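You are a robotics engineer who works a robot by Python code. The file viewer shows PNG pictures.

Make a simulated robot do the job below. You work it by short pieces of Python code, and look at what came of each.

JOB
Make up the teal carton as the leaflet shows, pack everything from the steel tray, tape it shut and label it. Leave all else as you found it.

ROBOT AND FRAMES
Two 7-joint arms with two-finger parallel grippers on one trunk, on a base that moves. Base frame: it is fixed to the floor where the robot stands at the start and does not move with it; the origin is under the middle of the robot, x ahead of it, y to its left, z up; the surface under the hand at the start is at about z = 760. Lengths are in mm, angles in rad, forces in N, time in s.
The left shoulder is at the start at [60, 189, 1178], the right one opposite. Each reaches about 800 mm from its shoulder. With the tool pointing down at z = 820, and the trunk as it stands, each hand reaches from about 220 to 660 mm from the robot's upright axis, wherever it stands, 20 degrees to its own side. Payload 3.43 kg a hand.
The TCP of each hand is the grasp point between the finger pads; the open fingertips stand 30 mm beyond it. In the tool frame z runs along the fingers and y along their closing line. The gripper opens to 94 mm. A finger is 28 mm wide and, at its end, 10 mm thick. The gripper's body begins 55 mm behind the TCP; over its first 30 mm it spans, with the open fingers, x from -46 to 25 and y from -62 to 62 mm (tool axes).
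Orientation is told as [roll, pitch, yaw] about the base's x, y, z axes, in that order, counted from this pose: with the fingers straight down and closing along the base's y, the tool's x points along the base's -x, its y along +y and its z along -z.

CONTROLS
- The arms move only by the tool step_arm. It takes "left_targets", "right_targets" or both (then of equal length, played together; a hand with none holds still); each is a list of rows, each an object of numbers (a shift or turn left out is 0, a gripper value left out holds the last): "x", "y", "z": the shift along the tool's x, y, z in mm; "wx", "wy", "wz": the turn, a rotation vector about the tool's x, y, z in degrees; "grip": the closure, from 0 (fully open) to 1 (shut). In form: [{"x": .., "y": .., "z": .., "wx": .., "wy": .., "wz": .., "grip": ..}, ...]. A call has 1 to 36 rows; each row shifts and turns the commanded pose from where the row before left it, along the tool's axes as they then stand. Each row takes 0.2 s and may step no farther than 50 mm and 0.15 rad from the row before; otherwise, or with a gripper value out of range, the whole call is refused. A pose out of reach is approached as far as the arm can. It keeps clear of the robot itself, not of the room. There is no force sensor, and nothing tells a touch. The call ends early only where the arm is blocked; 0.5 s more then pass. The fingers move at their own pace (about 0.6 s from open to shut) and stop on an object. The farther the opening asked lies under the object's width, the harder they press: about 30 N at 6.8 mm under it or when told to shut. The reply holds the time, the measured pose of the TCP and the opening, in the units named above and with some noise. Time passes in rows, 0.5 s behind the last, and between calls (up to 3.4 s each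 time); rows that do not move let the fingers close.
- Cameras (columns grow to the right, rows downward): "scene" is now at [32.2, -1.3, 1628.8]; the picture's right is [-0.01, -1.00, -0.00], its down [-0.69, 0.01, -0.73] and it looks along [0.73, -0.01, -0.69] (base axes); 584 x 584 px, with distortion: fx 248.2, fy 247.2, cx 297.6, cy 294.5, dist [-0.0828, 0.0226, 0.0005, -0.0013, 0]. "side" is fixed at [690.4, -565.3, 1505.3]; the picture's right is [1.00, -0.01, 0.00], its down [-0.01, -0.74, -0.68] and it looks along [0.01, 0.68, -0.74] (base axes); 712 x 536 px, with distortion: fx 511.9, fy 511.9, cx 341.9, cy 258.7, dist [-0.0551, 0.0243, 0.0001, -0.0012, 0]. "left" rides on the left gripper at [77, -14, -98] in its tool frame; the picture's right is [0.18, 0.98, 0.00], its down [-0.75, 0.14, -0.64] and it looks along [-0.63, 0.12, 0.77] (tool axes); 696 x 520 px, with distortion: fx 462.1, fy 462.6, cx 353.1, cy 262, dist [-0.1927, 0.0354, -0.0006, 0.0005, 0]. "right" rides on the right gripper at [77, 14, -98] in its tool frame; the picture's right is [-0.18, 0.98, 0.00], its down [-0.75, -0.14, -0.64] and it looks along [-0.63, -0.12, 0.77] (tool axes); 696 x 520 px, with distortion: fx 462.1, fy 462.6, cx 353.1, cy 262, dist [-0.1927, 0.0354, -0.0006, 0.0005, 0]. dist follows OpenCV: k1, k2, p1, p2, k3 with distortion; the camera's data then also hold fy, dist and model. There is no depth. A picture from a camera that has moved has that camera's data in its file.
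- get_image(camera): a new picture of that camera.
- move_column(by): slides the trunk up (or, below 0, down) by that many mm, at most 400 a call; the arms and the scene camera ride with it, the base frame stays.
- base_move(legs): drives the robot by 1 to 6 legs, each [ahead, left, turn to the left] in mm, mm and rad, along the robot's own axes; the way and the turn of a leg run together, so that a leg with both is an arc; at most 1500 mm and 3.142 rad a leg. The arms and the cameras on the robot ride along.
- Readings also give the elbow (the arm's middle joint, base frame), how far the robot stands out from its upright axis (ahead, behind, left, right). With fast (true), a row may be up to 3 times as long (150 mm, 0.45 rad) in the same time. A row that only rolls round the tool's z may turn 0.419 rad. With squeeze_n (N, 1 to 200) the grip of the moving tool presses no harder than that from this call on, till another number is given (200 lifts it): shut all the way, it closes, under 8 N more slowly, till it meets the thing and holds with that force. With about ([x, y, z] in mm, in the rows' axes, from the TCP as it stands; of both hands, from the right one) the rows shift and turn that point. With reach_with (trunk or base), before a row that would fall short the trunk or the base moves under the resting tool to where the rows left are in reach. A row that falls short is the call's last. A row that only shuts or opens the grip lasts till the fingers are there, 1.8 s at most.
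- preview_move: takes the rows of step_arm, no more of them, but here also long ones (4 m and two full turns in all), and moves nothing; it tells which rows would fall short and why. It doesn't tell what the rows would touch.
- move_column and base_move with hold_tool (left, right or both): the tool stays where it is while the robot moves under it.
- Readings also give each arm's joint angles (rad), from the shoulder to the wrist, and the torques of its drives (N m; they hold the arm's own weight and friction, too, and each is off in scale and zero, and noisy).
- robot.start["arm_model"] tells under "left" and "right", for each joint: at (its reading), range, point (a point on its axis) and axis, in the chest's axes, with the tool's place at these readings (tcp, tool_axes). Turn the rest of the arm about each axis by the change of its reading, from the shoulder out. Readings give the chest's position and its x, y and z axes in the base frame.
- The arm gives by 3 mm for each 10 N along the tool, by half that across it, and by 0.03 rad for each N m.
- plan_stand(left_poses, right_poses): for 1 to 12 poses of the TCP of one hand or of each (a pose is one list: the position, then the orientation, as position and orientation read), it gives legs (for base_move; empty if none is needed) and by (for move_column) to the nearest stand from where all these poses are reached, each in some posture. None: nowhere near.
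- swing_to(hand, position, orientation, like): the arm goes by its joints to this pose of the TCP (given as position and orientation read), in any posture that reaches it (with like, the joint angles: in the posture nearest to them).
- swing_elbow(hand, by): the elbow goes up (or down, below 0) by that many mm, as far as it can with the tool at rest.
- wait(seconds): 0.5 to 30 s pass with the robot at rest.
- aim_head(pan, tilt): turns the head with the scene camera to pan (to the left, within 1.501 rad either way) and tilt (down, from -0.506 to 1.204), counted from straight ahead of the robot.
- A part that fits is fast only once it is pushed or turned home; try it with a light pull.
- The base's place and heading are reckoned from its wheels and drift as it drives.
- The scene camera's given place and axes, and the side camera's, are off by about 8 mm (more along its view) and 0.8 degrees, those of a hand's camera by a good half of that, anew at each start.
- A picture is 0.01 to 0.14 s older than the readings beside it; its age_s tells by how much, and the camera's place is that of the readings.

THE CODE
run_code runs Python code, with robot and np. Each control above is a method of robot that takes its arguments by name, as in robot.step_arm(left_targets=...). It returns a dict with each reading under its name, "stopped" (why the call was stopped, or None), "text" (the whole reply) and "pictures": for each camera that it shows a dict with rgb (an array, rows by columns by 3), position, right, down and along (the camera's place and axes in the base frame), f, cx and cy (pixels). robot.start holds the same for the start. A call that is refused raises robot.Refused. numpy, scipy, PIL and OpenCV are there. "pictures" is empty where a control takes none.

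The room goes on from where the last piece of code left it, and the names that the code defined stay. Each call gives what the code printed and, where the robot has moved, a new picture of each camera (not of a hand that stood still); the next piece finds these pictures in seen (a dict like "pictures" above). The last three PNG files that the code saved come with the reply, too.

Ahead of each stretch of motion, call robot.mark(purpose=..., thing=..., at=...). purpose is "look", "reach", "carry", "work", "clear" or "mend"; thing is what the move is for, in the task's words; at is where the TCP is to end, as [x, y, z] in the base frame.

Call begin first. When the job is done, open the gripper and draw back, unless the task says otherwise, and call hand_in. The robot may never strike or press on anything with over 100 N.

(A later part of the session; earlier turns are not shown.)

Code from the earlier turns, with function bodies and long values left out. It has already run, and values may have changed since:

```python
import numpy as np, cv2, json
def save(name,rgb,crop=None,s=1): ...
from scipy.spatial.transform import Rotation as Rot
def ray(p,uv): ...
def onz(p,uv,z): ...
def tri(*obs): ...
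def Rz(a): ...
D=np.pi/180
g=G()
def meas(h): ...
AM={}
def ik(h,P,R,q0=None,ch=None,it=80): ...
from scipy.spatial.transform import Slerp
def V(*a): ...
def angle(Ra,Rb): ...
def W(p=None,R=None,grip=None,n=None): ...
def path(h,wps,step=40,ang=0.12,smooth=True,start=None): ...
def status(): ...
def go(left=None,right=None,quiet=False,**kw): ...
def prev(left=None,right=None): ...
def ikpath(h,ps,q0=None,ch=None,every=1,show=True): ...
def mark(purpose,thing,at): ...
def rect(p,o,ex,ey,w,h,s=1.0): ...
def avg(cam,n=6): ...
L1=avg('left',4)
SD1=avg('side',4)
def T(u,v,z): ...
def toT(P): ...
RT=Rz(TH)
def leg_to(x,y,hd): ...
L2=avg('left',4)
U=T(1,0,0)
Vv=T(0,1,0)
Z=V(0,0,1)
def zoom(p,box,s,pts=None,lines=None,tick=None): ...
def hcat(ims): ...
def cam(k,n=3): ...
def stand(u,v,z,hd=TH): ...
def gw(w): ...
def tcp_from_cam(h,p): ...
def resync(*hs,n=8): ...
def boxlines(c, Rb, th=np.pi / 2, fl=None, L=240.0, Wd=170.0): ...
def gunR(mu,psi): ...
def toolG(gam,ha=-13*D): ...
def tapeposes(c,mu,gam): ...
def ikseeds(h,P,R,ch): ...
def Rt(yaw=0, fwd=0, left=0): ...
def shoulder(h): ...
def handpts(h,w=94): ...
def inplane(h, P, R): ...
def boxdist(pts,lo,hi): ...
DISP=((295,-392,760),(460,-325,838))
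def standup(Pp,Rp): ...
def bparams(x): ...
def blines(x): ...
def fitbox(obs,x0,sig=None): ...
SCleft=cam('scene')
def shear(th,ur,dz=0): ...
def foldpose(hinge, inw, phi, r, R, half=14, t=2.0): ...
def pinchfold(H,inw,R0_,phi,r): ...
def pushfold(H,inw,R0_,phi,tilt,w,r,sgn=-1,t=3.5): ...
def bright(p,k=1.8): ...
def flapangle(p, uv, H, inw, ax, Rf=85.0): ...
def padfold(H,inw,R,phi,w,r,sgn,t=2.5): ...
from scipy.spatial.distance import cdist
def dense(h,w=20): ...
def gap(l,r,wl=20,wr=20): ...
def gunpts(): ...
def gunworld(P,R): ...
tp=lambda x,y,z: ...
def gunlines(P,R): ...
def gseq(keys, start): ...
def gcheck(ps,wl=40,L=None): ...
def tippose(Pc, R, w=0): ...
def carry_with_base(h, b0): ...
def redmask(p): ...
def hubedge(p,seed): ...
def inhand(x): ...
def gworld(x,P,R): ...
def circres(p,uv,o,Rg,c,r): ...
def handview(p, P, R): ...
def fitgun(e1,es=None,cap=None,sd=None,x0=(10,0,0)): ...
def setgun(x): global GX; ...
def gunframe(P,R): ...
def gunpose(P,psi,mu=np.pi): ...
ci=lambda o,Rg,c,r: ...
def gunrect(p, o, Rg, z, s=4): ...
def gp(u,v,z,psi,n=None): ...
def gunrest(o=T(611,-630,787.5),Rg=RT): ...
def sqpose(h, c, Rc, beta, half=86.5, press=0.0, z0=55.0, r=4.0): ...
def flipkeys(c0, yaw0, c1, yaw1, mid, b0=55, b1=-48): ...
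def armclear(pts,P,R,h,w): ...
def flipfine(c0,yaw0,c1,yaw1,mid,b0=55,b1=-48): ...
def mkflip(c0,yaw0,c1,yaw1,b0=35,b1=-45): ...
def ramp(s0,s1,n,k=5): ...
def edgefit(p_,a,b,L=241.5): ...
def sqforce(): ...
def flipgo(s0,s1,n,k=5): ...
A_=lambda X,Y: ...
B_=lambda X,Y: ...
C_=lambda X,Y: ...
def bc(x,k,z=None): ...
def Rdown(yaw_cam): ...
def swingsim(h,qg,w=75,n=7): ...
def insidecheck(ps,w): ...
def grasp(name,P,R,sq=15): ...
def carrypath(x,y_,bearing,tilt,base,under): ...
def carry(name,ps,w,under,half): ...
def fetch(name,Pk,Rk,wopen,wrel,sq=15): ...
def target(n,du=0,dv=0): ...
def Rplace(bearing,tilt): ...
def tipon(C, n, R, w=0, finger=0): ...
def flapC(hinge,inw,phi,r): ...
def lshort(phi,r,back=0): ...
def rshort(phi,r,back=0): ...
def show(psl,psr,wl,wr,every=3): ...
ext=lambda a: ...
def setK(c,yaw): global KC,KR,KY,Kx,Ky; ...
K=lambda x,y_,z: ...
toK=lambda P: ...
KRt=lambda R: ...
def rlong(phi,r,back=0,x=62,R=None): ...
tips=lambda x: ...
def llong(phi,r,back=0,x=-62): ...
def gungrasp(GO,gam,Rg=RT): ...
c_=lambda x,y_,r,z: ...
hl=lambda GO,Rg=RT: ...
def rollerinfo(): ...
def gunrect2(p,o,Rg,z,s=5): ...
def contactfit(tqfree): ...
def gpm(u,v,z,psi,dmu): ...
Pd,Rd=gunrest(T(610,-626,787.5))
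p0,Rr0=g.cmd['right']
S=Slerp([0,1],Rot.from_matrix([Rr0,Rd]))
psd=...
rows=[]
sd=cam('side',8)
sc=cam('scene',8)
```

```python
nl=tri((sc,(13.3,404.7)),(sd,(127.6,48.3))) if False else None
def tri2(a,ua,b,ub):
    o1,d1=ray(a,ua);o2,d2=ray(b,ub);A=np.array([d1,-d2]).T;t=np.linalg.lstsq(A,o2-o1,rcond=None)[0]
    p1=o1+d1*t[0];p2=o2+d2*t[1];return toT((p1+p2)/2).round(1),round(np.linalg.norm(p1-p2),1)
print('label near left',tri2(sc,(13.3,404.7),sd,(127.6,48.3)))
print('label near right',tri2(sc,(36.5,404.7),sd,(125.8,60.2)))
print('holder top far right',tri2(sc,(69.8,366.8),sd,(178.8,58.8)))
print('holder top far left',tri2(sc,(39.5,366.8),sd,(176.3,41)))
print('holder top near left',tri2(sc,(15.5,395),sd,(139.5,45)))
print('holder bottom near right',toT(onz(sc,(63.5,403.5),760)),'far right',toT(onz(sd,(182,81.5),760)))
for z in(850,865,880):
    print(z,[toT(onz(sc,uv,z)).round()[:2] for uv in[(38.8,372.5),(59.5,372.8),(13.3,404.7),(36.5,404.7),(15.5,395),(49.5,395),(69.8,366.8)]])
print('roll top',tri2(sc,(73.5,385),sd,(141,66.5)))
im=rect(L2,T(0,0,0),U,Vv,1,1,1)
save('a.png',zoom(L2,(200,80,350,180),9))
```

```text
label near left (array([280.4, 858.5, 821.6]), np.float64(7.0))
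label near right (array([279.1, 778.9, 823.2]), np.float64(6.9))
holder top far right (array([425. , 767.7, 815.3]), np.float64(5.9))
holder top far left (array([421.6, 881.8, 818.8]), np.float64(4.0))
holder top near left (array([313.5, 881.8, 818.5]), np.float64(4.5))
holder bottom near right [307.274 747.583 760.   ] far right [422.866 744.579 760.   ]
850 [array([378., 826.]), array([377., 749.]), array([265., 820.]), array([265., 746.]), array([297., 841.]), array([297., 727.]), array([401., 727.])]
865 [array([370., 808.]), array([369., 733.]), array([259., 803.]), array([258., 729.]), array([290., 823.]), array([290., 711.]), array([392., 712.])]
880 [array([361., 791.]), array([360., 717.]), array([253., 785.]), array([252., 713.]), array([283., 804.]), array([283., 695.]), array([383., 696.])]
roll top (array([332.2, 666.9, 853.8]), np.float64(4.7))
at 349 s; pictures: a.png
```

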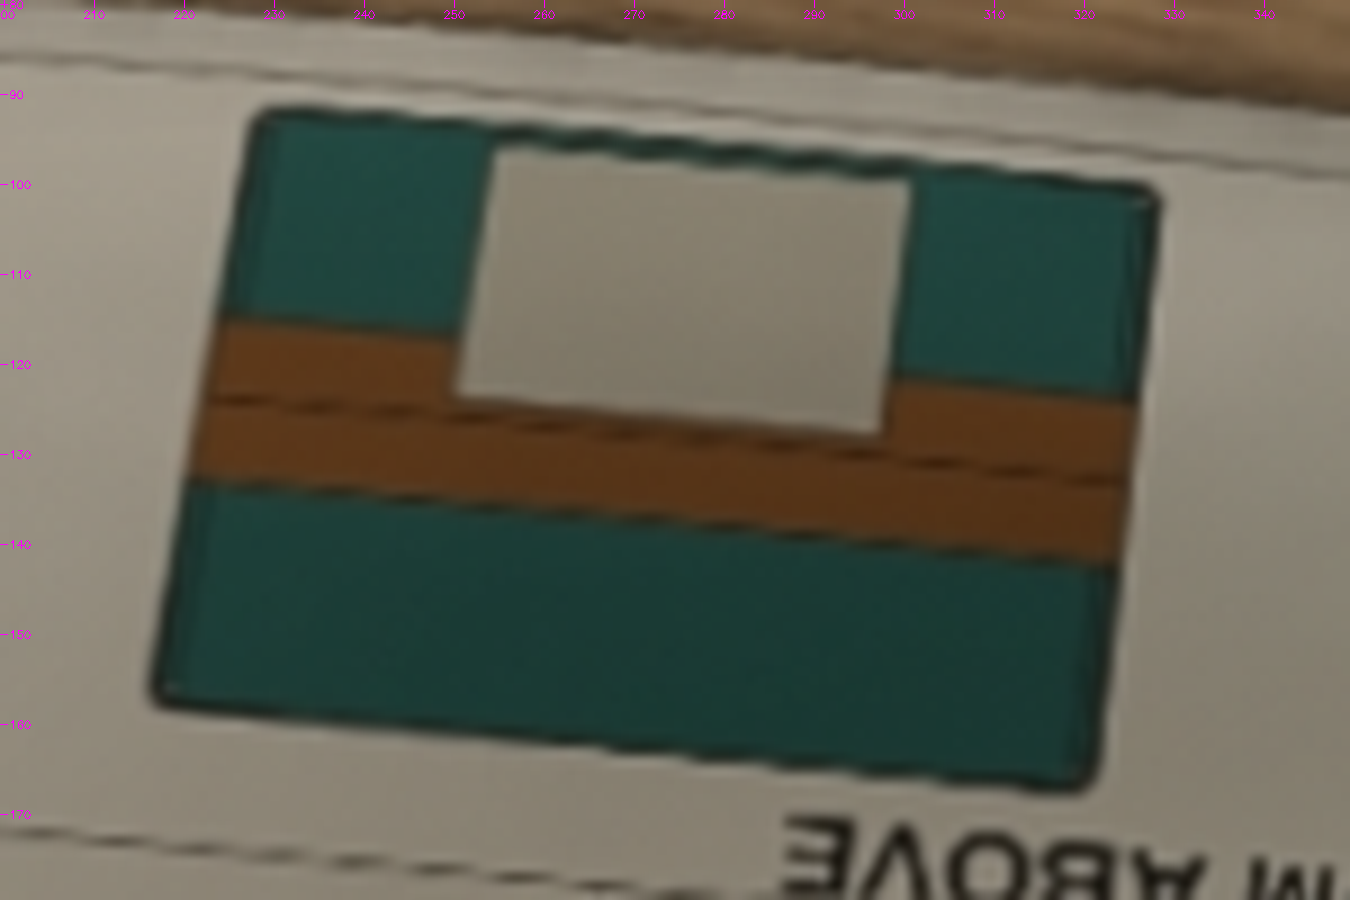

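```python
print(AM['left']['range'])
for uv in[(0,535),(40,490),(78,445)]: print('left skirting',toT(onz(sc,uv,0)).round())
for uv in[(0,412),(93,299),(0,427)]: print('bench',toT(onz(sc,uv,760)).round())
def Rlab(pitch,yaw=0,camside=1):
    zt=V(np.cos(pitch*D),0,-np.sin(pitch*D));xt=V(0,camside,0)
    return RT@Rz(yaw*D)@np.array([xt,np.cross(zt,xt),zt]).T
```

```text
[[-2.251  2.251]
 [-0.314  2.705]
 [-0.454  1.658]
 [ 0.035  2.566]
 [-2.862  2.862]
 [-2.007  0.96 ]
 [-3.002  3.002]]
left skirting [  18. 1336.   -0.]
left skirting [ 171. 1290.   -0.]
left skirting [ 382. 1226.    0.]
bench [279. 951. 760.]
bench [853. 965. 760.]
bench [231. 906. 760.]
at 349 s; pictures: none, as the robot has not moved
```

```python
rng=np.random.default_rng(1)
def bestik(h,P,R,ch,n=14):
    lo,hi=AM[h]['range'].T;sols=[]
    for k in range(n):
        q0=np.array(g.r[h+'_joint angles']) if k==0 else lo+(hi-lo)*(0.15+0.7*rng.random(7))
        q,e,a,pts=ik(h,P,R,q0,ch)
        if e<0.5 and a<0.01: sols.append((min((q-lo).min(),(hi-q).min()),k,q,pts))
    return sols
PG=T(272,818,822)
for cs in(1,-1):
  for bu,bv,cz in[(-103,400,1178),(-103,520,1178),(-103,400,1050),(-103,520,1050),(-103,520,950),(-200,450,1178),(-200,520,1050)]:
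    s=bestik('left',PG,Rlab(0,0,cs),stand(bu,bv,cz))
    if not s: print(cs,bu,bv,cz,'none');continue
    b=max(s,key=lambda x:x[0]);f=s[0]
    print(cs,bu,bv,cz,'best',round(b[0],2),b[2].round(2),'elb',toT(b[3][3]).round(),'| from now' ,f[2].round(2) if f[1]==0 else None)
```

```text
1 -103 400 1178 best 0.43 [ 1.12  1.2   1.22  0.75 -1.12 -1.58 -1.59] elb [  55.  793. 1093.] | from now None
1 -103 520 1178 best 0.21 [ 0.78  1.14  1.45  0.83 -0.8  -1.77 -1.77] elb [  97.  847. 1092.] | from now None
1 -103 400 1050 best 0.4 [ 1.12  0.7   1.15  1.38 -1.12 -1.61 -1.65] elb [  63.  809. 1095.] | from now None
1 -103 520 1050 best 0.19 [ 0.78  0.56  1.43  1.49 -0.81 -1.81 -1.82] elb [ 109.  859. 1088.] | from now None
1 -103 520 950 best 0.27 [ 0.78  0.15  1.3   1.93 -0.79 -1.74 -1.74] elb [  88.  838. 1093.] | from now None
1 -200 450 1178 best 0.47 [ 0.71  1.23  1.19  0.69 -0.71 -1.54 -1.55] elb [  33.  789. 1091.] | from now None
1 -200 520 1050 best 0.32 [ 0.48  0.59  1.34  1.3  -0.48 -1.65 -1.61] elb [  58.  813. 1095.] | from now None
-1 -103 400 1178 best 0.42 [ 1.12  1.22  1.18  0.79 -1.12 -1.59  1.53] elb [  57.  797. 1094.] | from now [ 1.12  1.22  1.18  0.79 -1.12 -1.59  1.53]
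-1 -103 520 1178 best 0.22 [ 0.78  1.15  1.44  0.85 -0.8  -1.77  1.37] elb [  98.  849. 1091.] | from now [ 0.78  1.13  1.49  0.8  -0.79 -1.76  1.38]
-1 -103 400 1050 best 0.36 [ 1.12  0.84  0.9   1.58 -1.13 -1.65  1.41] elb [  73.  831. 1094.] | from now [ 1.12  0.61  1.31  1.25 -1.12 -1.58  1.54]
-1 -103 520 1050 best 0.16 [ 0.78  0.64  1.32  1.57 -0.82 -1.85  1.28] elb [ 119.  869. 1085.] | from now [ 0.78  0.42  1.63  1.35 -0.79 -1.75  1.39]
-1 -103 520 950 best 0.28 [ 0.78  0.07  1.37  1.89 -0.78 -1.71  1.44] elb [  79.  830. 1094.] | from now [ 0.78 -0.07  1.51  1.81 -0.78 -1.65  1.49]
-1 -200 450 1178 best 0.47 [ 0.71  1.22  1.19  0.69 -0.71 -1.54  1.6 ] elb [  32.  788. 1091.] | from now [ 0.71  1.24  1.14  0.74 -0.71 -1.56  1.58]
-1 -200 520 1050 best 0.26 [ 0.48  0.76  1.06  1.53 -0.49 -1.75  1.48] elb [  84.  827. 1094.] | from now [ 0.48  0.54  1.43  1.23 -0.48 -1.62  1.55]
at 349 s; pictures: none, as the robot has not moved
```

```python
pl,Rl=g.cmd['left'];RG=Rlab(0,0,-1);S=Slerp([0,1],Rot.from_matrix([Rl,RG]));print(angle(Rl,RG),toT(pl))
psl=path('left',[W(pl+Z*22+Vv*3,Rl,n=2),W(T(400,-80,975),S(0.08).as_matrix(),n=3),W(T(245,30,985),S(0.3).as_matrix(),gw(36),n=6),W(T(200,200,935),S(0.62).as_matrix(),n=6),W(T(180,344,865),RG,n=7)])
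o=ikpath('left',psl,every=3)
print([round(armclear(oo[3],x[0],x[1],'left',36)) for oo,x in zip(o,psl)])
print([toT(oo[3][5]).round() for oo in o[::3]])
prev(left=psl)
rr=cam('right');P,R=meas('right');hv=handview(rr,P,R);e1=hubedge(hv,(180,25))[::6];print(fitgun(e1)[:3])
```

```text
1.6247477045491212 [ 458.723 -103.653  886.734]
0 [470.  12. 896.] [-0.263  0.966  0.332  1.293 -1.852 -0.434  2.295] 0.0 0.0 elbow [ 223.   97. 1279.]
3 [434.  17. 959.] [-0.25   0.635  0.5    1.498 -1.597 -0.427  2.083] 0.0 0.0 elbow [ 183.  101. 1343.]
6 [349.  33. 981.] [-0.2    0.162  0.961  1.679 -1.04  -0.53   1.563] 0.1 0.0 elbow [ 113.  110. 1374.]
9 [253.  73. 985.] [ 0.011 -0.175  1.25   1.954 -0.855 -0.8    1.257] 0.0 0.0 elbow [  54.  134. 1381.]
12 [196. 133. 976.] [ 0.505 -0.176  1.421  2.    -1.079 -1.078  1.085] 0.0 0.0 elbow [  27.  192. 1354.]
15 [156. 218. 945.] [ 1.074  0.128  1.508  1.681 -1.476 -1.209  1.076] 0.0 0.0 elbow [ -27.  272. 1292.]
18 [126. 285. 916.] [ 1.339  0.452  1.485  1.368 -1.608 -1.344  1.193] 0.0 0.0 elbow [ -74.  306. 1233.]
21 [102. 344. 886.] [ 1.46   0.771  1.399  1.107 -1.58  -1.489  1.344] 0.0 0.0 elbow [-101.  321. 1175.]
23 [ 91. 377. 865.] [ 1.485  0.974  1.321  0.966 -1.492 -1.579  1.453] 0.0 0.0 elbow [-107.  325. 1138.]
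[66, 71, 83, 97, 95, 96, 97, 106, 124, 124, 128, 131, 134, 139, 148, 159, 171, 184, 199, 215, 231, 239, 245, 252]
[array([ 405.,   -3., 1067.]), array([ 359.,   15., 1124.]), array([ 257.,   56., 1130.]), array([ 150.,  118., 1116.]), array([  79.,  184., 1081.]), array([  34.,  259., 1020.]), array([  0., 305., 961.]), array([-20., 334., 903.])]
24 rows: left hand would fall short: row 16, 17, 18 (row 16: the arm would meet the robot's body; short by 22.0 mm and 0.07 rad; another posture of the arm reaches the last pose; with reach_with the robot looks for a place from which the rows are in reach)
[  2.2   1.3  -4.7 -89.6  79.   25.2  36.1   0.    0.   -0.   -0.    0.5] 4.3
[ 2.199  1.327 -4.681]
at 349 s; pictures: scene, side
```

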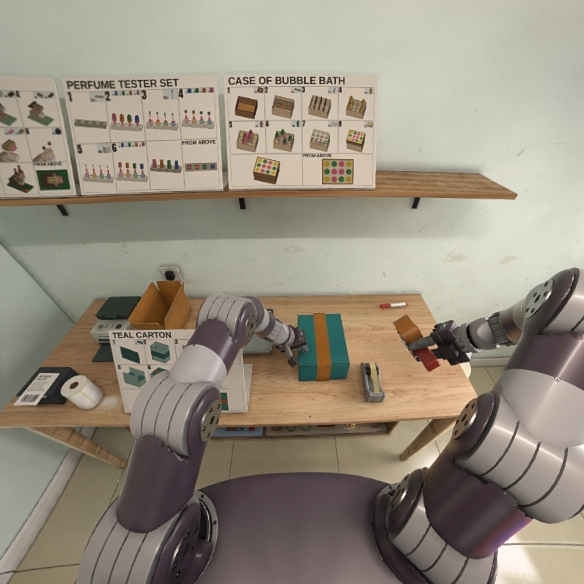

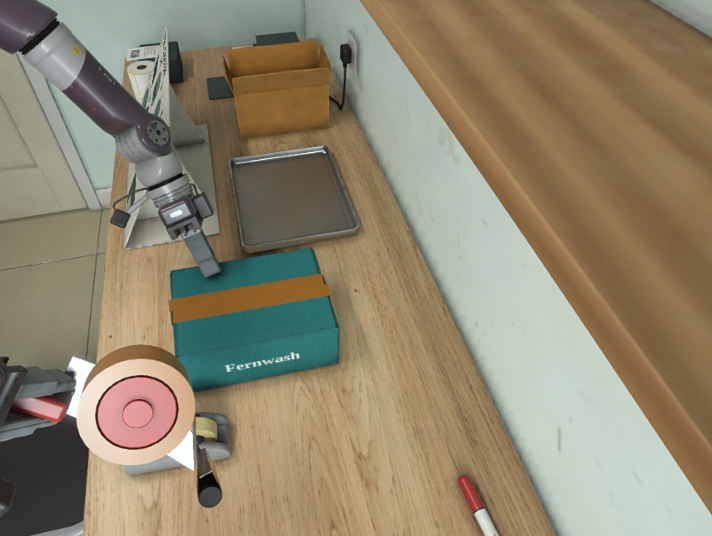

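```python
psl=path('left',[W(pl+Z*22+Vv*3,Rl,n=2),W(T(410,-75,985),S(0.06).as_matrix(),n=3),W(T(300,50,1010),S(0.25).as_matrix(),gw(36),n=6),W(T(255,250,950),S(0.55).as_matrix(),n=6),W(T(195,385,865),RG,n=7)])
o=ikpath('left',psl,show=False)
print([round(armclear(oo[3],x[0],x[1],'left',36)) for oo,x in zip(o,psl)])
prev(left=psl)
setgun((3.2,1.0,-3.9))
Pd,Rd=gunrest(T(610,-626,787.5));print(toT(Pd))
p0,Rr0=g.cmd['right']
psd=path('right',[W(Pd+Z*45,Rd,n=9),W(Pd+Z*10,Rd,n=2),W(Pd+Z*1.0,Rd,n=2)])
print([round(gunworld(x[0],x[1])[:,2].min()) for x in psd]);prev(left=psl[:13],right=psd)
```

```text
[66, 71, 83, 96, 92, 86, 83, 84, 94, 92, 90, 92, 99, 109, 126, 140, 149, 158, 170, 182, 195, 209, 223, 239]
24 rows: every row is in reach
[ 427.786 -552.875  791.278]
[895, 876, 860, 846, 834, 825, 817, 811, 806, 785, 770, 764, 761]
13 rows: every row is in reach
at 349 s; pictures: scene, side
```

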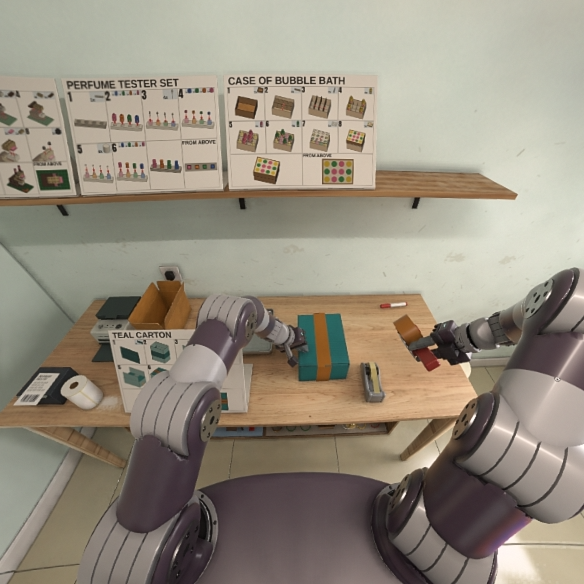

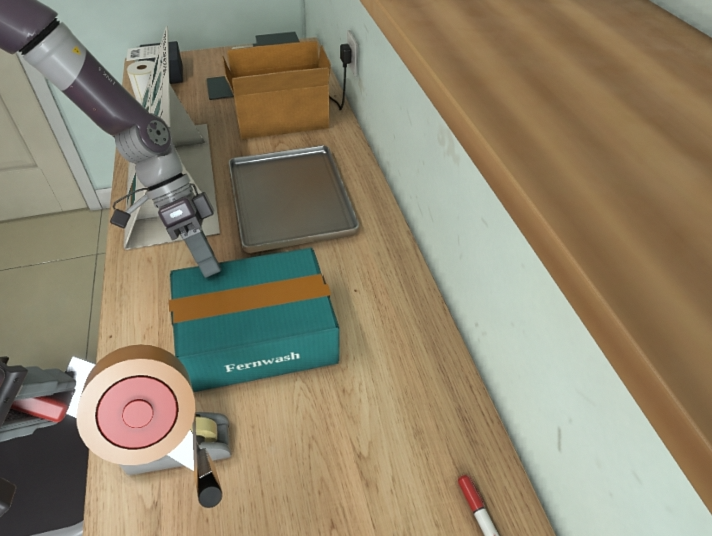

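```python
mark('carry','tape gun',Pd)
go(left=psl[:13],right=psd)
rollerinfo()
sd=cam('side',6);sc=cam('scene',6)
save('a.png',zoom(sc,(370,290,480,400),6,lines=gunlines(*meas('right'))[:3]))
save('b.png',zoom(sd,(150,230,360,410),4))
```

```text
left [245.  177.3 999.7] ori [-0.933 -0.328  0.91 ] w 36.0 | err [ 0.  -0.3  0.4] 0.005 q [ 0.487  0.079  0.967  2.042 -1.201 -0.953  1.232] tq [-0.56 -7.38 -6.62 -1.24  0.06 -0.78  0.02]
right [ 550.1 -432.8  794. ] ori [-0.002  0.644 -3.119] w 26.3 | err [ 1.  -0.2  1.7] 0.006 q [ 0.658  1.014  0.864  0.759 -1.225 -0.272 -2.279] tq [ -0.27 -12.03  -8.33  -2.16  -0.11  -0.7    0.  ]
t 352.8 base [-81.0, -96.5, 0.251] chest [-80.0, -95.0, 1175.3] stopped None
roller [ 611.1 -626.   791.2] cmd [ 610.  -626.   788.5] rot [ 0.002 -0.001  0.004] pos [ 0.8 -0.8  2.6]
at 353 s; pictures: scene, right, left, side, a.png, b.png
```

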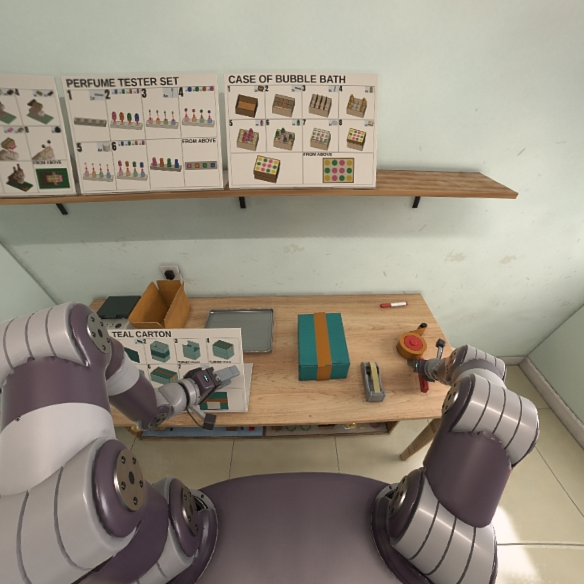

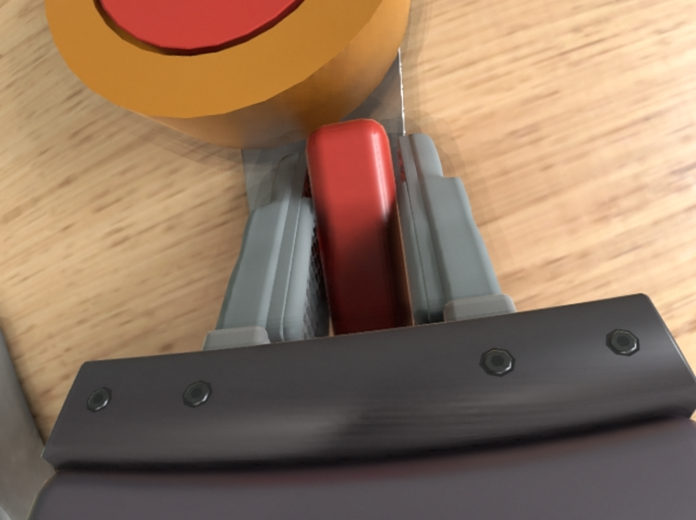

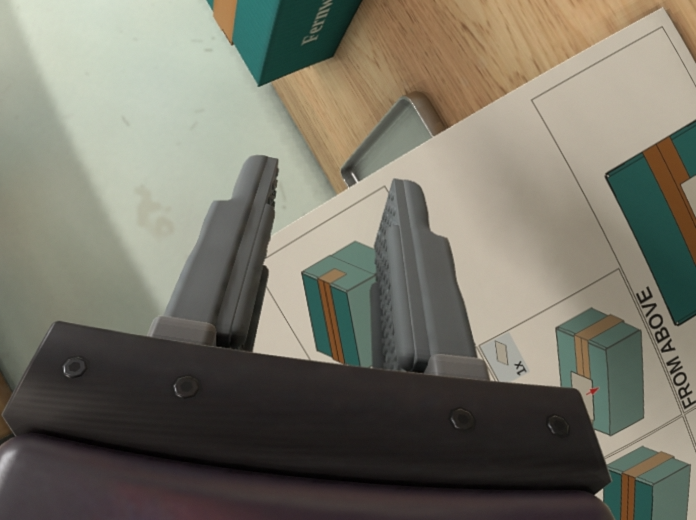

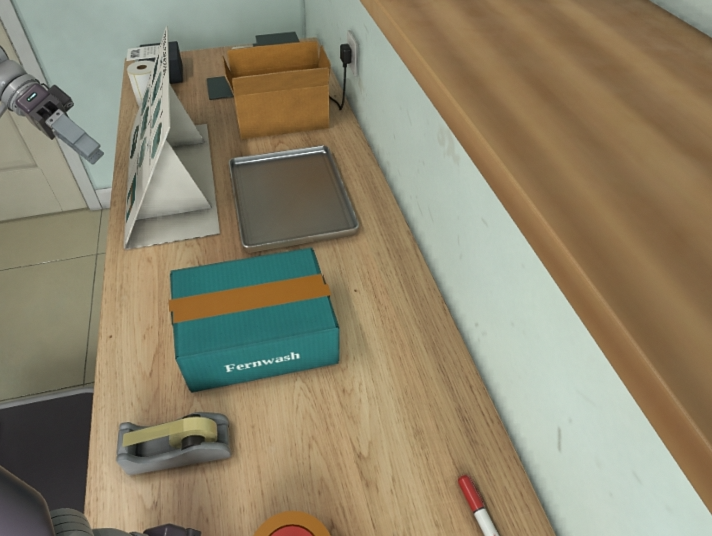

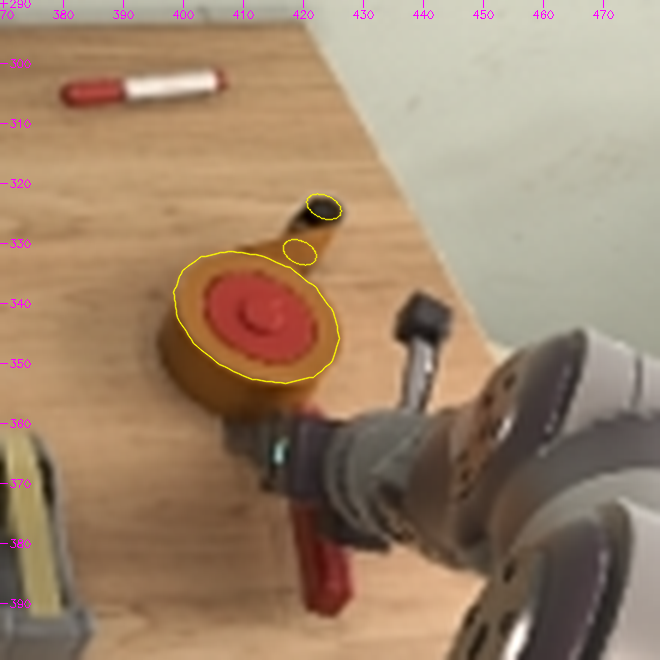

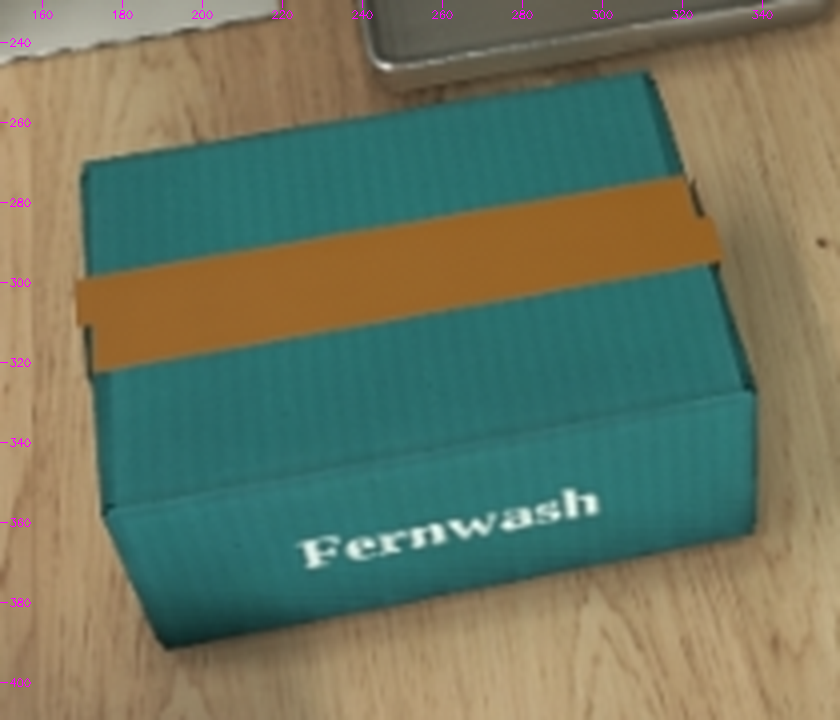

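```python
Pd,Rd=g.cmd['right'];Pd2=Pd-2*Z
RP=Rt(np.pi,12*D,15*D);print(RT.T@RP,angle(Rd,RP))
psr=[(Pd2,Rd,None),(Pd2,Rd,gw(64)),(Pd2,Rd,None),(Pd2,Rd,None)]+path('right',[W(Pd-Rd[:,2]*20+Z*35,Rd,n=2),W(T(430,-520,990),RP,n=7)],start=(Pd2,Rd))
psr[8]=(psr[8][0],psr[8][1],1.0)
o=ikpath('right',psr,every=4)
Gw=gunworld(Pd,Rd)
print([round(cdist(Gw,x[0]+dense('right',64)@x[1].T).min()) for x in psr]);prev(left=psl[13:],right=psr)
```

```text
[[ 0.978 -0.     0.208]
 [-0.054 -0.966  0.253]
 [ 0.201 -0.259 -0.945]] 0.5752570692174578
0 [ 549. -433.  790.] [ 0.654  1.034  0.858  0.744 -1.22  -0.264 -2.278] 0.1 0.0 elbow [ 278. -372. 1174.]
4 [ 541. -433.  818.] [ 0.662  0.9    0.919  0.821 -1.218 -0.268 -2.287] 0.0 0.0 elbow [ 271. -371. 1202.]
8 [ 538. -426.  912.] [ 0.674  1.007  0.088  1.464 -2.201 -0.387 -1.377] 0.0 0.0 elbow [ 289. -383. 1302.]
12 [ 543. -400.  990.] [ 0.634  1.089 -0.144  1.253 -2.733 -0.964 -0.839] 0.0 0.0 elbow [ 292. -371. 1314.]
[5, 5, 5, 5, 19, 22, 42, 64, 80, 96, 112, 126, 140]
13 rows: every row is in reach
at 353 s; pictures: scene, side
```

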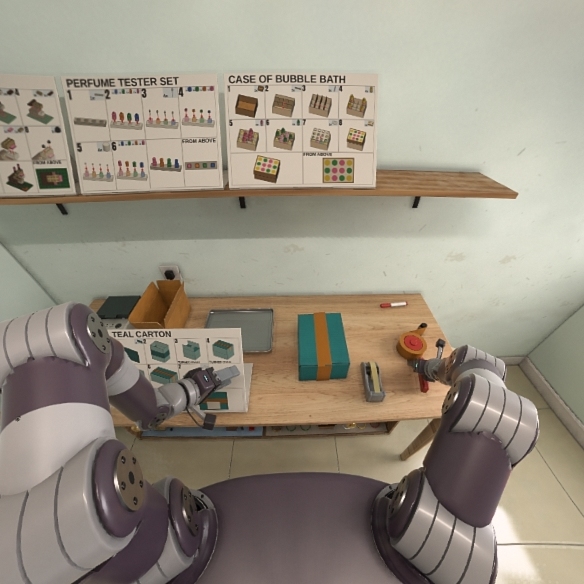

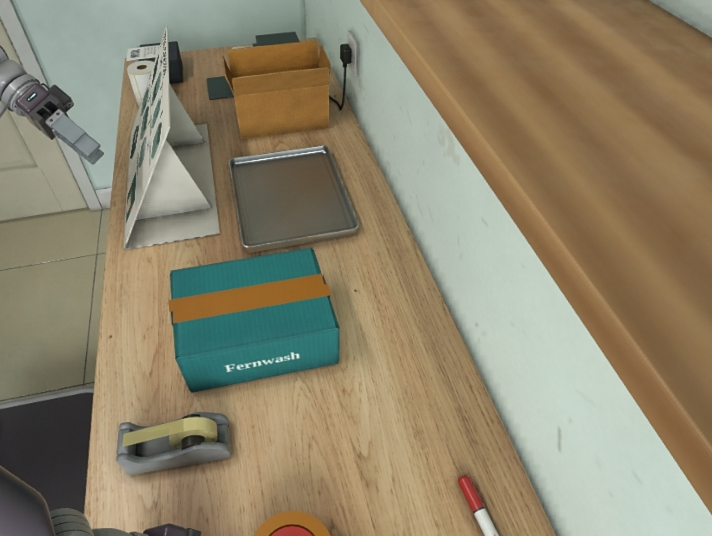

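```python
RP=Rt(np.pi,15*D,27*D)
psr=[(Pd2,Rd,None),(Pd2,Rd,gw(64)),(Pd2,Rd,None),(Pd2,Rd,None)]+path('right',[W(Pd-Rd[:,2]*20+Z*35,Rd,n=2),W(T(430,-500,980),RP,n=6)],start=(Pd2,Rd))
psr[8]=(psr[8][0],psr[8][1],1.0)
mark('clear','tape gun',psr[-1][0])
go(left=psl[13:],right=psr)
sd=cam('side',6);sc=cam('scene',6);rr=cam('right')
save('a.png',zoom(sc,(370,290,480,400),6,lines=gunlines(Pd,Rd)[:3]))
save('b.png',hcat([zoom(SD1,(200,440,560,536),2.2),zoom(sd,(200,440,560,536),2.2)]))
```

```text
left [ 95.3 419.9 864.4] ori [-1.568  0.     1.815] w 36.0 | err [-0.5 -0.9 -0.6] 0.003 q [ 1.45   1.154  0.878  1.243 -1.459 -1.585  1.438] tq [ -0.26 -12.    -4.63  -0.14  -0.22  -1.06  -0.02]
right [ 540.5 -381.9  978.3] ori [-0.483  0.222 -3.013] w 0.2 | err [ 2.1 -1.1 -1.7] 0.012 q [ 0.674  1.114 -0.052  1.162 -2.543 -1.089 -0.935] tq [ -0.09 -16.14 -11.3   -4.7    0.57  -0.49  -0.05]
t 356.3 base [-80.9, -96.5, 0.251] chest [-79.7, -94.0, 1174.5] stopped None
at 356 s; pictures: scene, right, left, side, a.png, b.png
```

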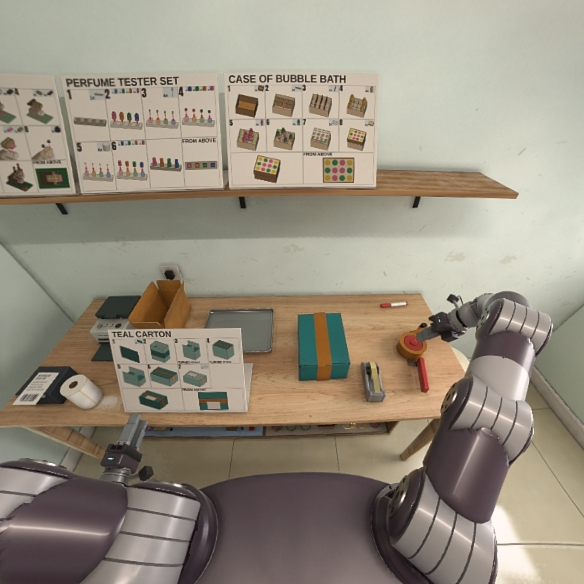

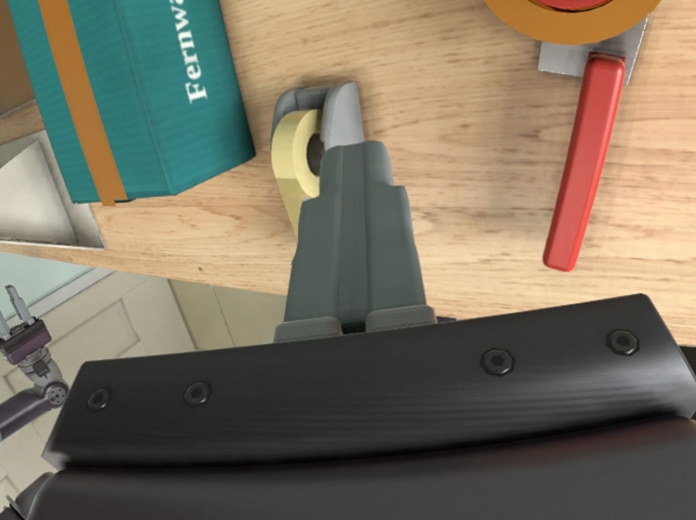

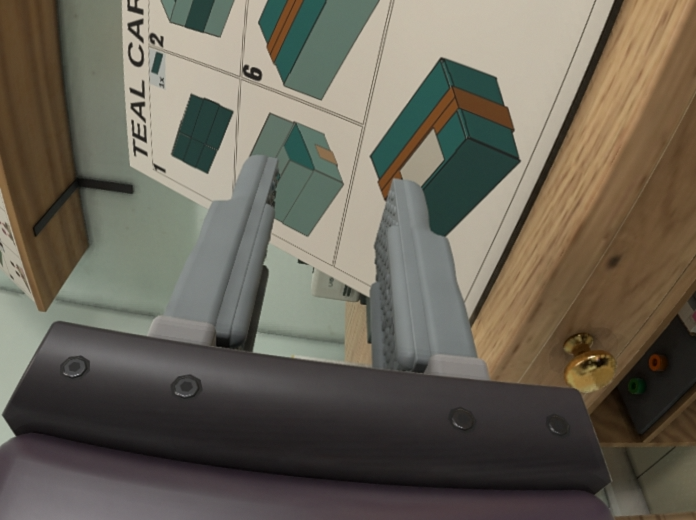

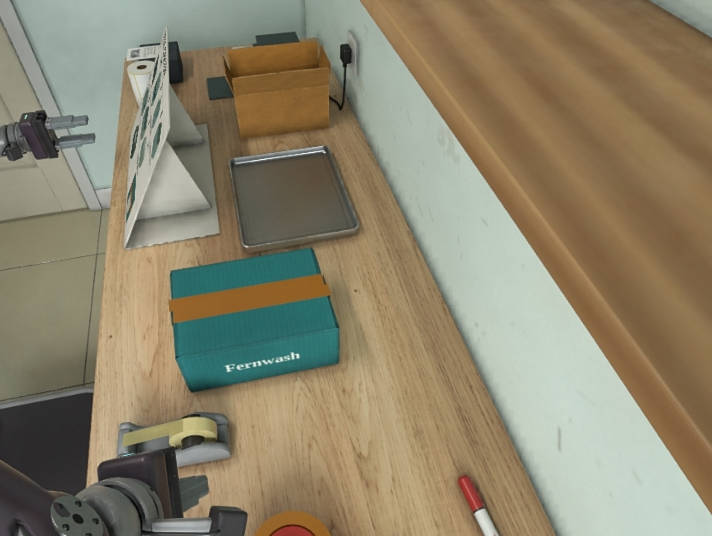

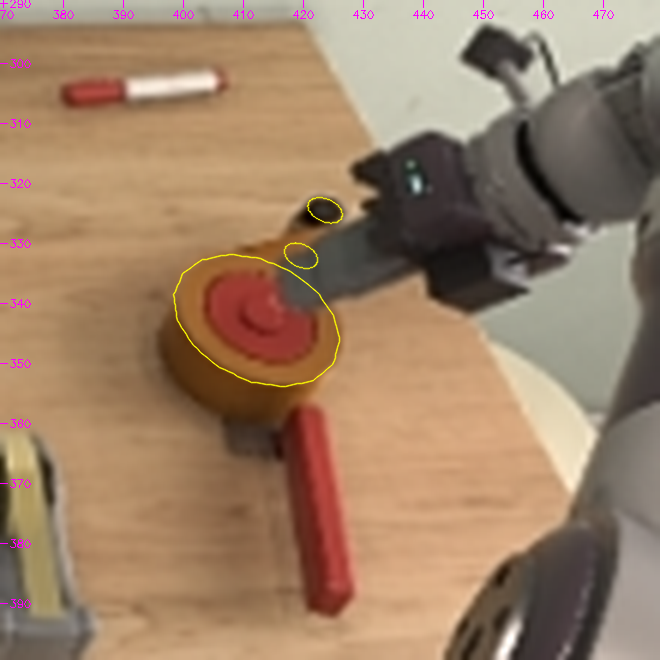

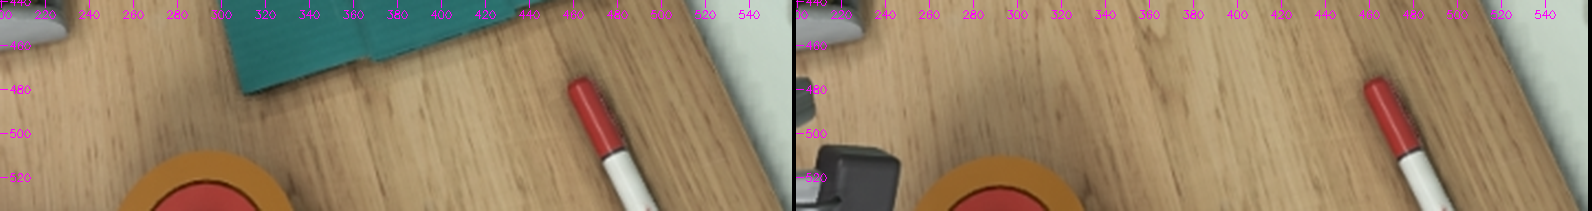

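```python
b0=list(g.r['robot x, y, heading']);tg=V(b0[0],b0[1],0)+Vv*430
mark('reach','label',g.cmd['left'][0]+Vv*430)
g.r=robot.base_move(legs=[leg_to(tg[0],tg[1],b0[2])]);print(g.r['stopped'])
resync('left','right');status()
sd=cam('side',6);sc=cam('scene',6);ll=cam('left',6)
print(toT(g.cmd['left'][0]))
save('a.png',ll['rgb'],s=1.8)
save('b.png',hcat([zoom(sc,(70,345,200,465),6),zoom(sd,(60,15,200,115),7)]))
```

```text
None
left [-11.9 815.6 863.8] ori [-1.569  0.     1.823] w 36.0 | err [-0.   1.2 -0.2] 0.004 q [ 1.45   1.154  0.878  1.243 -1.459 -1.585  1.438] tq [ -0.16 -11.82  -4.38  -0.12  -0.26  -1.05   0.03]
right [442.7  19.6 978.5] ori [-0.484  0.225 -3.   ] w 0.2 | err [-0.5  0.7 -0.5] 0.002 q [ 0.674  1.114 -0.052  1.162 -2.543 -1.089 -0.935] tq [ -0.05 -15.83 -11.18  -4.57   0.56  -0.4   -0.01]
t 359.2 base [-178.1, 297.4, 0.265] chest [-179.9, 299.1, 1173.9] stopped None
[186.021 792.946 863.997]
at 359 s; pictures: scene, right, left, side, a.png, b.png
```

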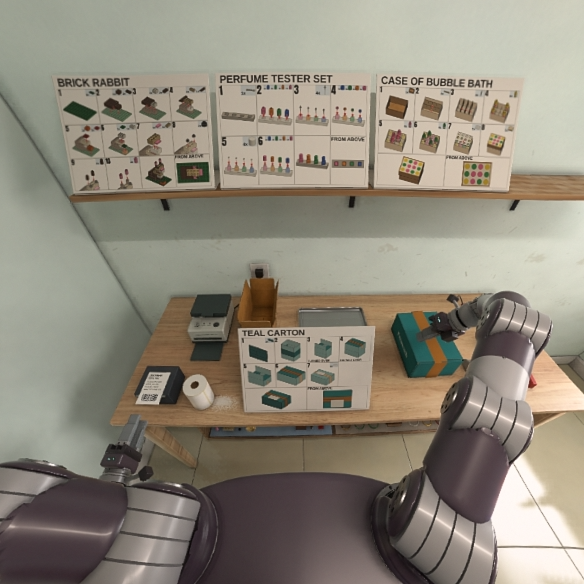

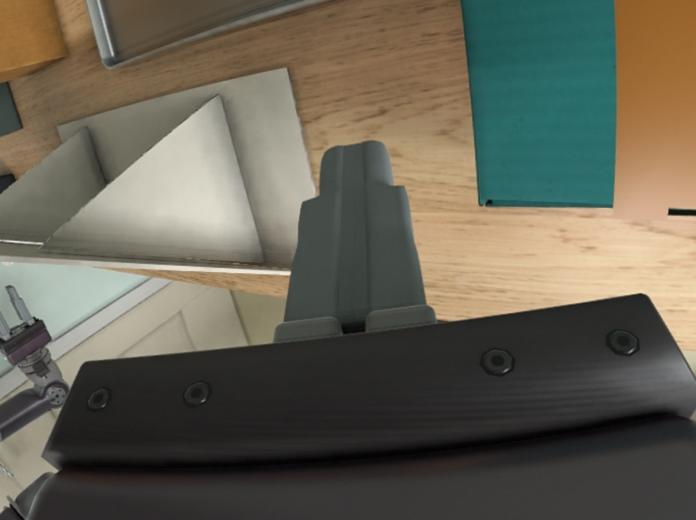

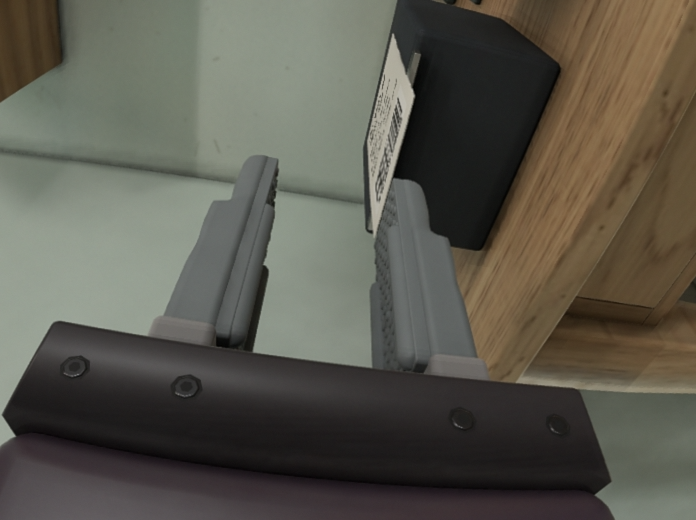

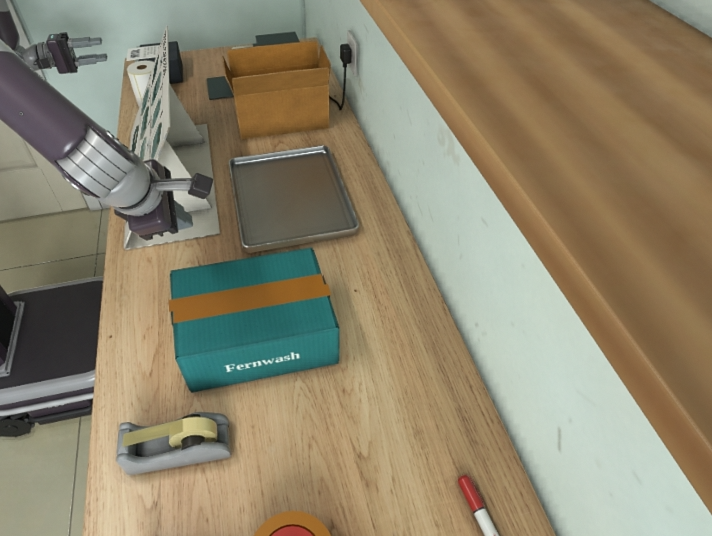

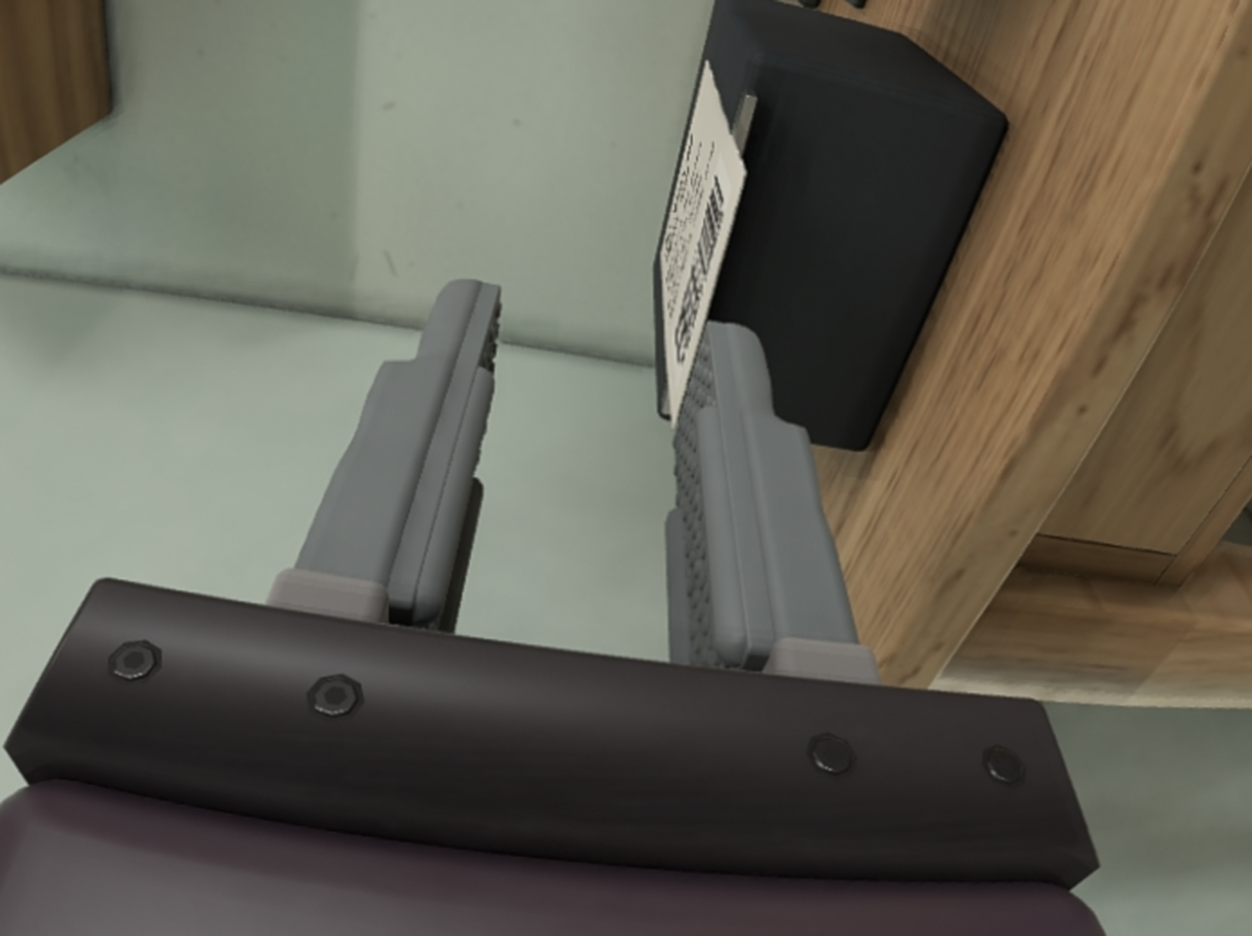

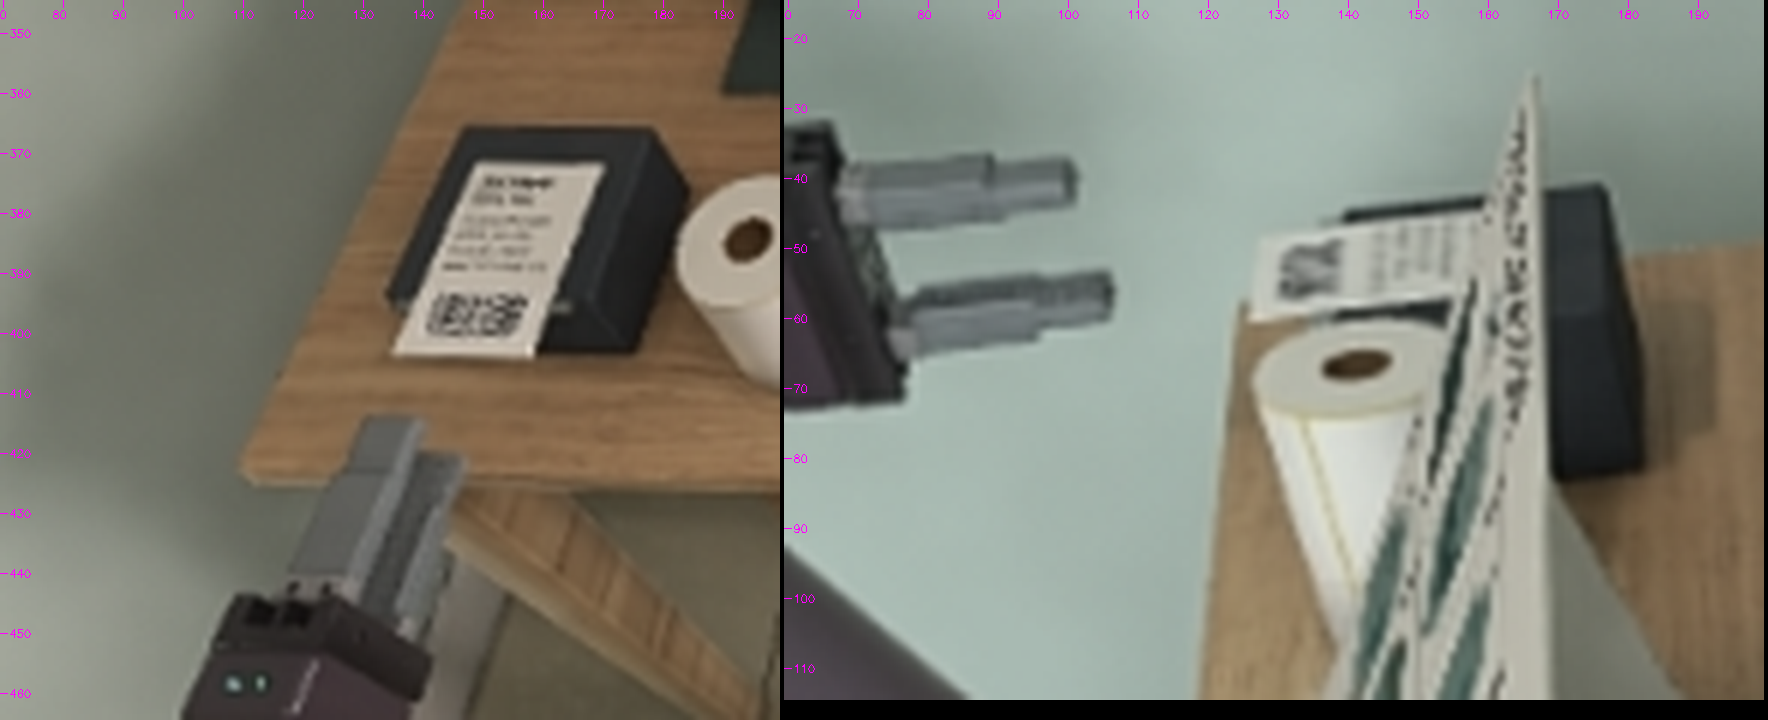

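```python
Lab0,SClab=ll,sc
save('a.png',zoom(ll,(340,10,460,260),4))
cs=[((392.8,33.6),(170.1,371.8)),((414.2,95),(158.4,403.8)),((373.6,239),(134.7,403.6)),((366.9,143.3),(148.6,371.6))]
LC=[]
for a,b in cs:
    p,e=tri2(ll,a,sc,b);LC.append(p);print(p,e)
LC=np.array(LC);print('sides',[np.linalg.norm(LC[i]-LC[(i+1)%4]).round(1) for i in range(4)])
print('holder bottom corners (left cam on z=760)',toT(onz(ll,(559,68),760)),toT(onz(ll,(480,249),760)),'scene',toT(onz(sc,(175.5,403.3),760)))
print('peel bar end',tri2(ll,(416.5,53),sc,(164.3,395.6)))
P,R=g.cmd['left']
# fingertip check in the scene picture
tips=[P+R@V(x,y,30) for x in(-14,14) for y in(-28,18)]
save('b.png',zoom(sc,(110,390,170,450),10,pts=tips))
```

```text
[383.1 770.1 835.8] 1.9
[269.2 768.  835. ] 2.2
[267.4 843.5 836. ] 0.3
[381.7 846.7 836.3] 1.2
sides [np.float64(113.9), np.float64(75.5), np.float64(114.3), np.float64(76.6)]
holder bottom corners (left cam on z=760) [310.812 751.946 760.   ] [310.192 869.698 760.   ] scene [304.359 749.212 760.   ]
peel bar end (array([297.3, 758.7, 833.9]), np.float64(0.6))
at 359 s; pictures: a.png, b.png
```

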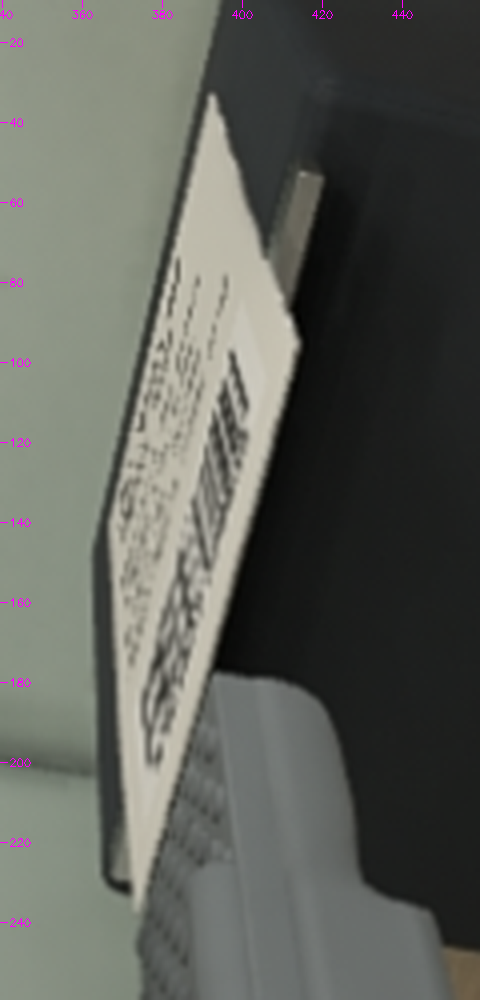

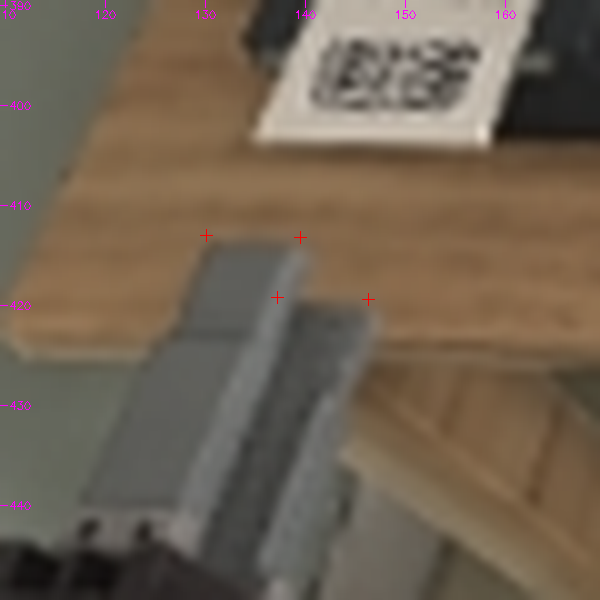

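```python
RG=Rlab(0,1.3,-1)
PGr=T(259.5,807,835.6)
ps=path('left',[W(T(215,804,840),RG,n=2),W(T(243,806.6,835.6),RG,n=2)])
prev(left=ps+path('left',[W(PGr,RG,n=2)],start=ps[-1][:2]))
mark('reach','label',PGr)
go(left=ps)
ll=cam('left',6);sc=cam('scene',6)
P,R=tcp_from_cam('left',avg('left',8));print(toT(P))
save('a.png',zoom(ll,(220,0,480,360),3,lines=[[T(*c) for c in list(LC)+[LC[0]]]]))
save('b.png',zoom(sc,(120,360,190,430),10))
```

```text
6 rows: every row is in reach
left [ 38.8 841.8 835.2] ori [-1.572  0.002  1.835] w 36.0 | err [-1.3  0.3 -0.4] 0.004 q [ 1.265  1.302  0.792  1.103 -1.264 -1.59   1.518] tq [ -0.17 -12.85  -4.67  -0.75  -0.02  -1.02  -0.02]
right [443.2  18.6 977.2] ori [-0.484  0.225 -3.   ] w 0.2 | err [-0.  -0.3 -1.8] 0.002 q [ 0.674  1.112 -0.051  1.164 -2.543 -1.089 -0.937] tq [  0.18 -16.35 -10.88  -4.35   0.63  -0.45  -0.09]
t 360.5 base [-178.0, 297.3, 0.265] chest [-179.3, 298.3, 1174.6] stopped None
[241.566 805.495 835.301]
at 360 s; pictures: scene, left, side, a.png, b.png
```

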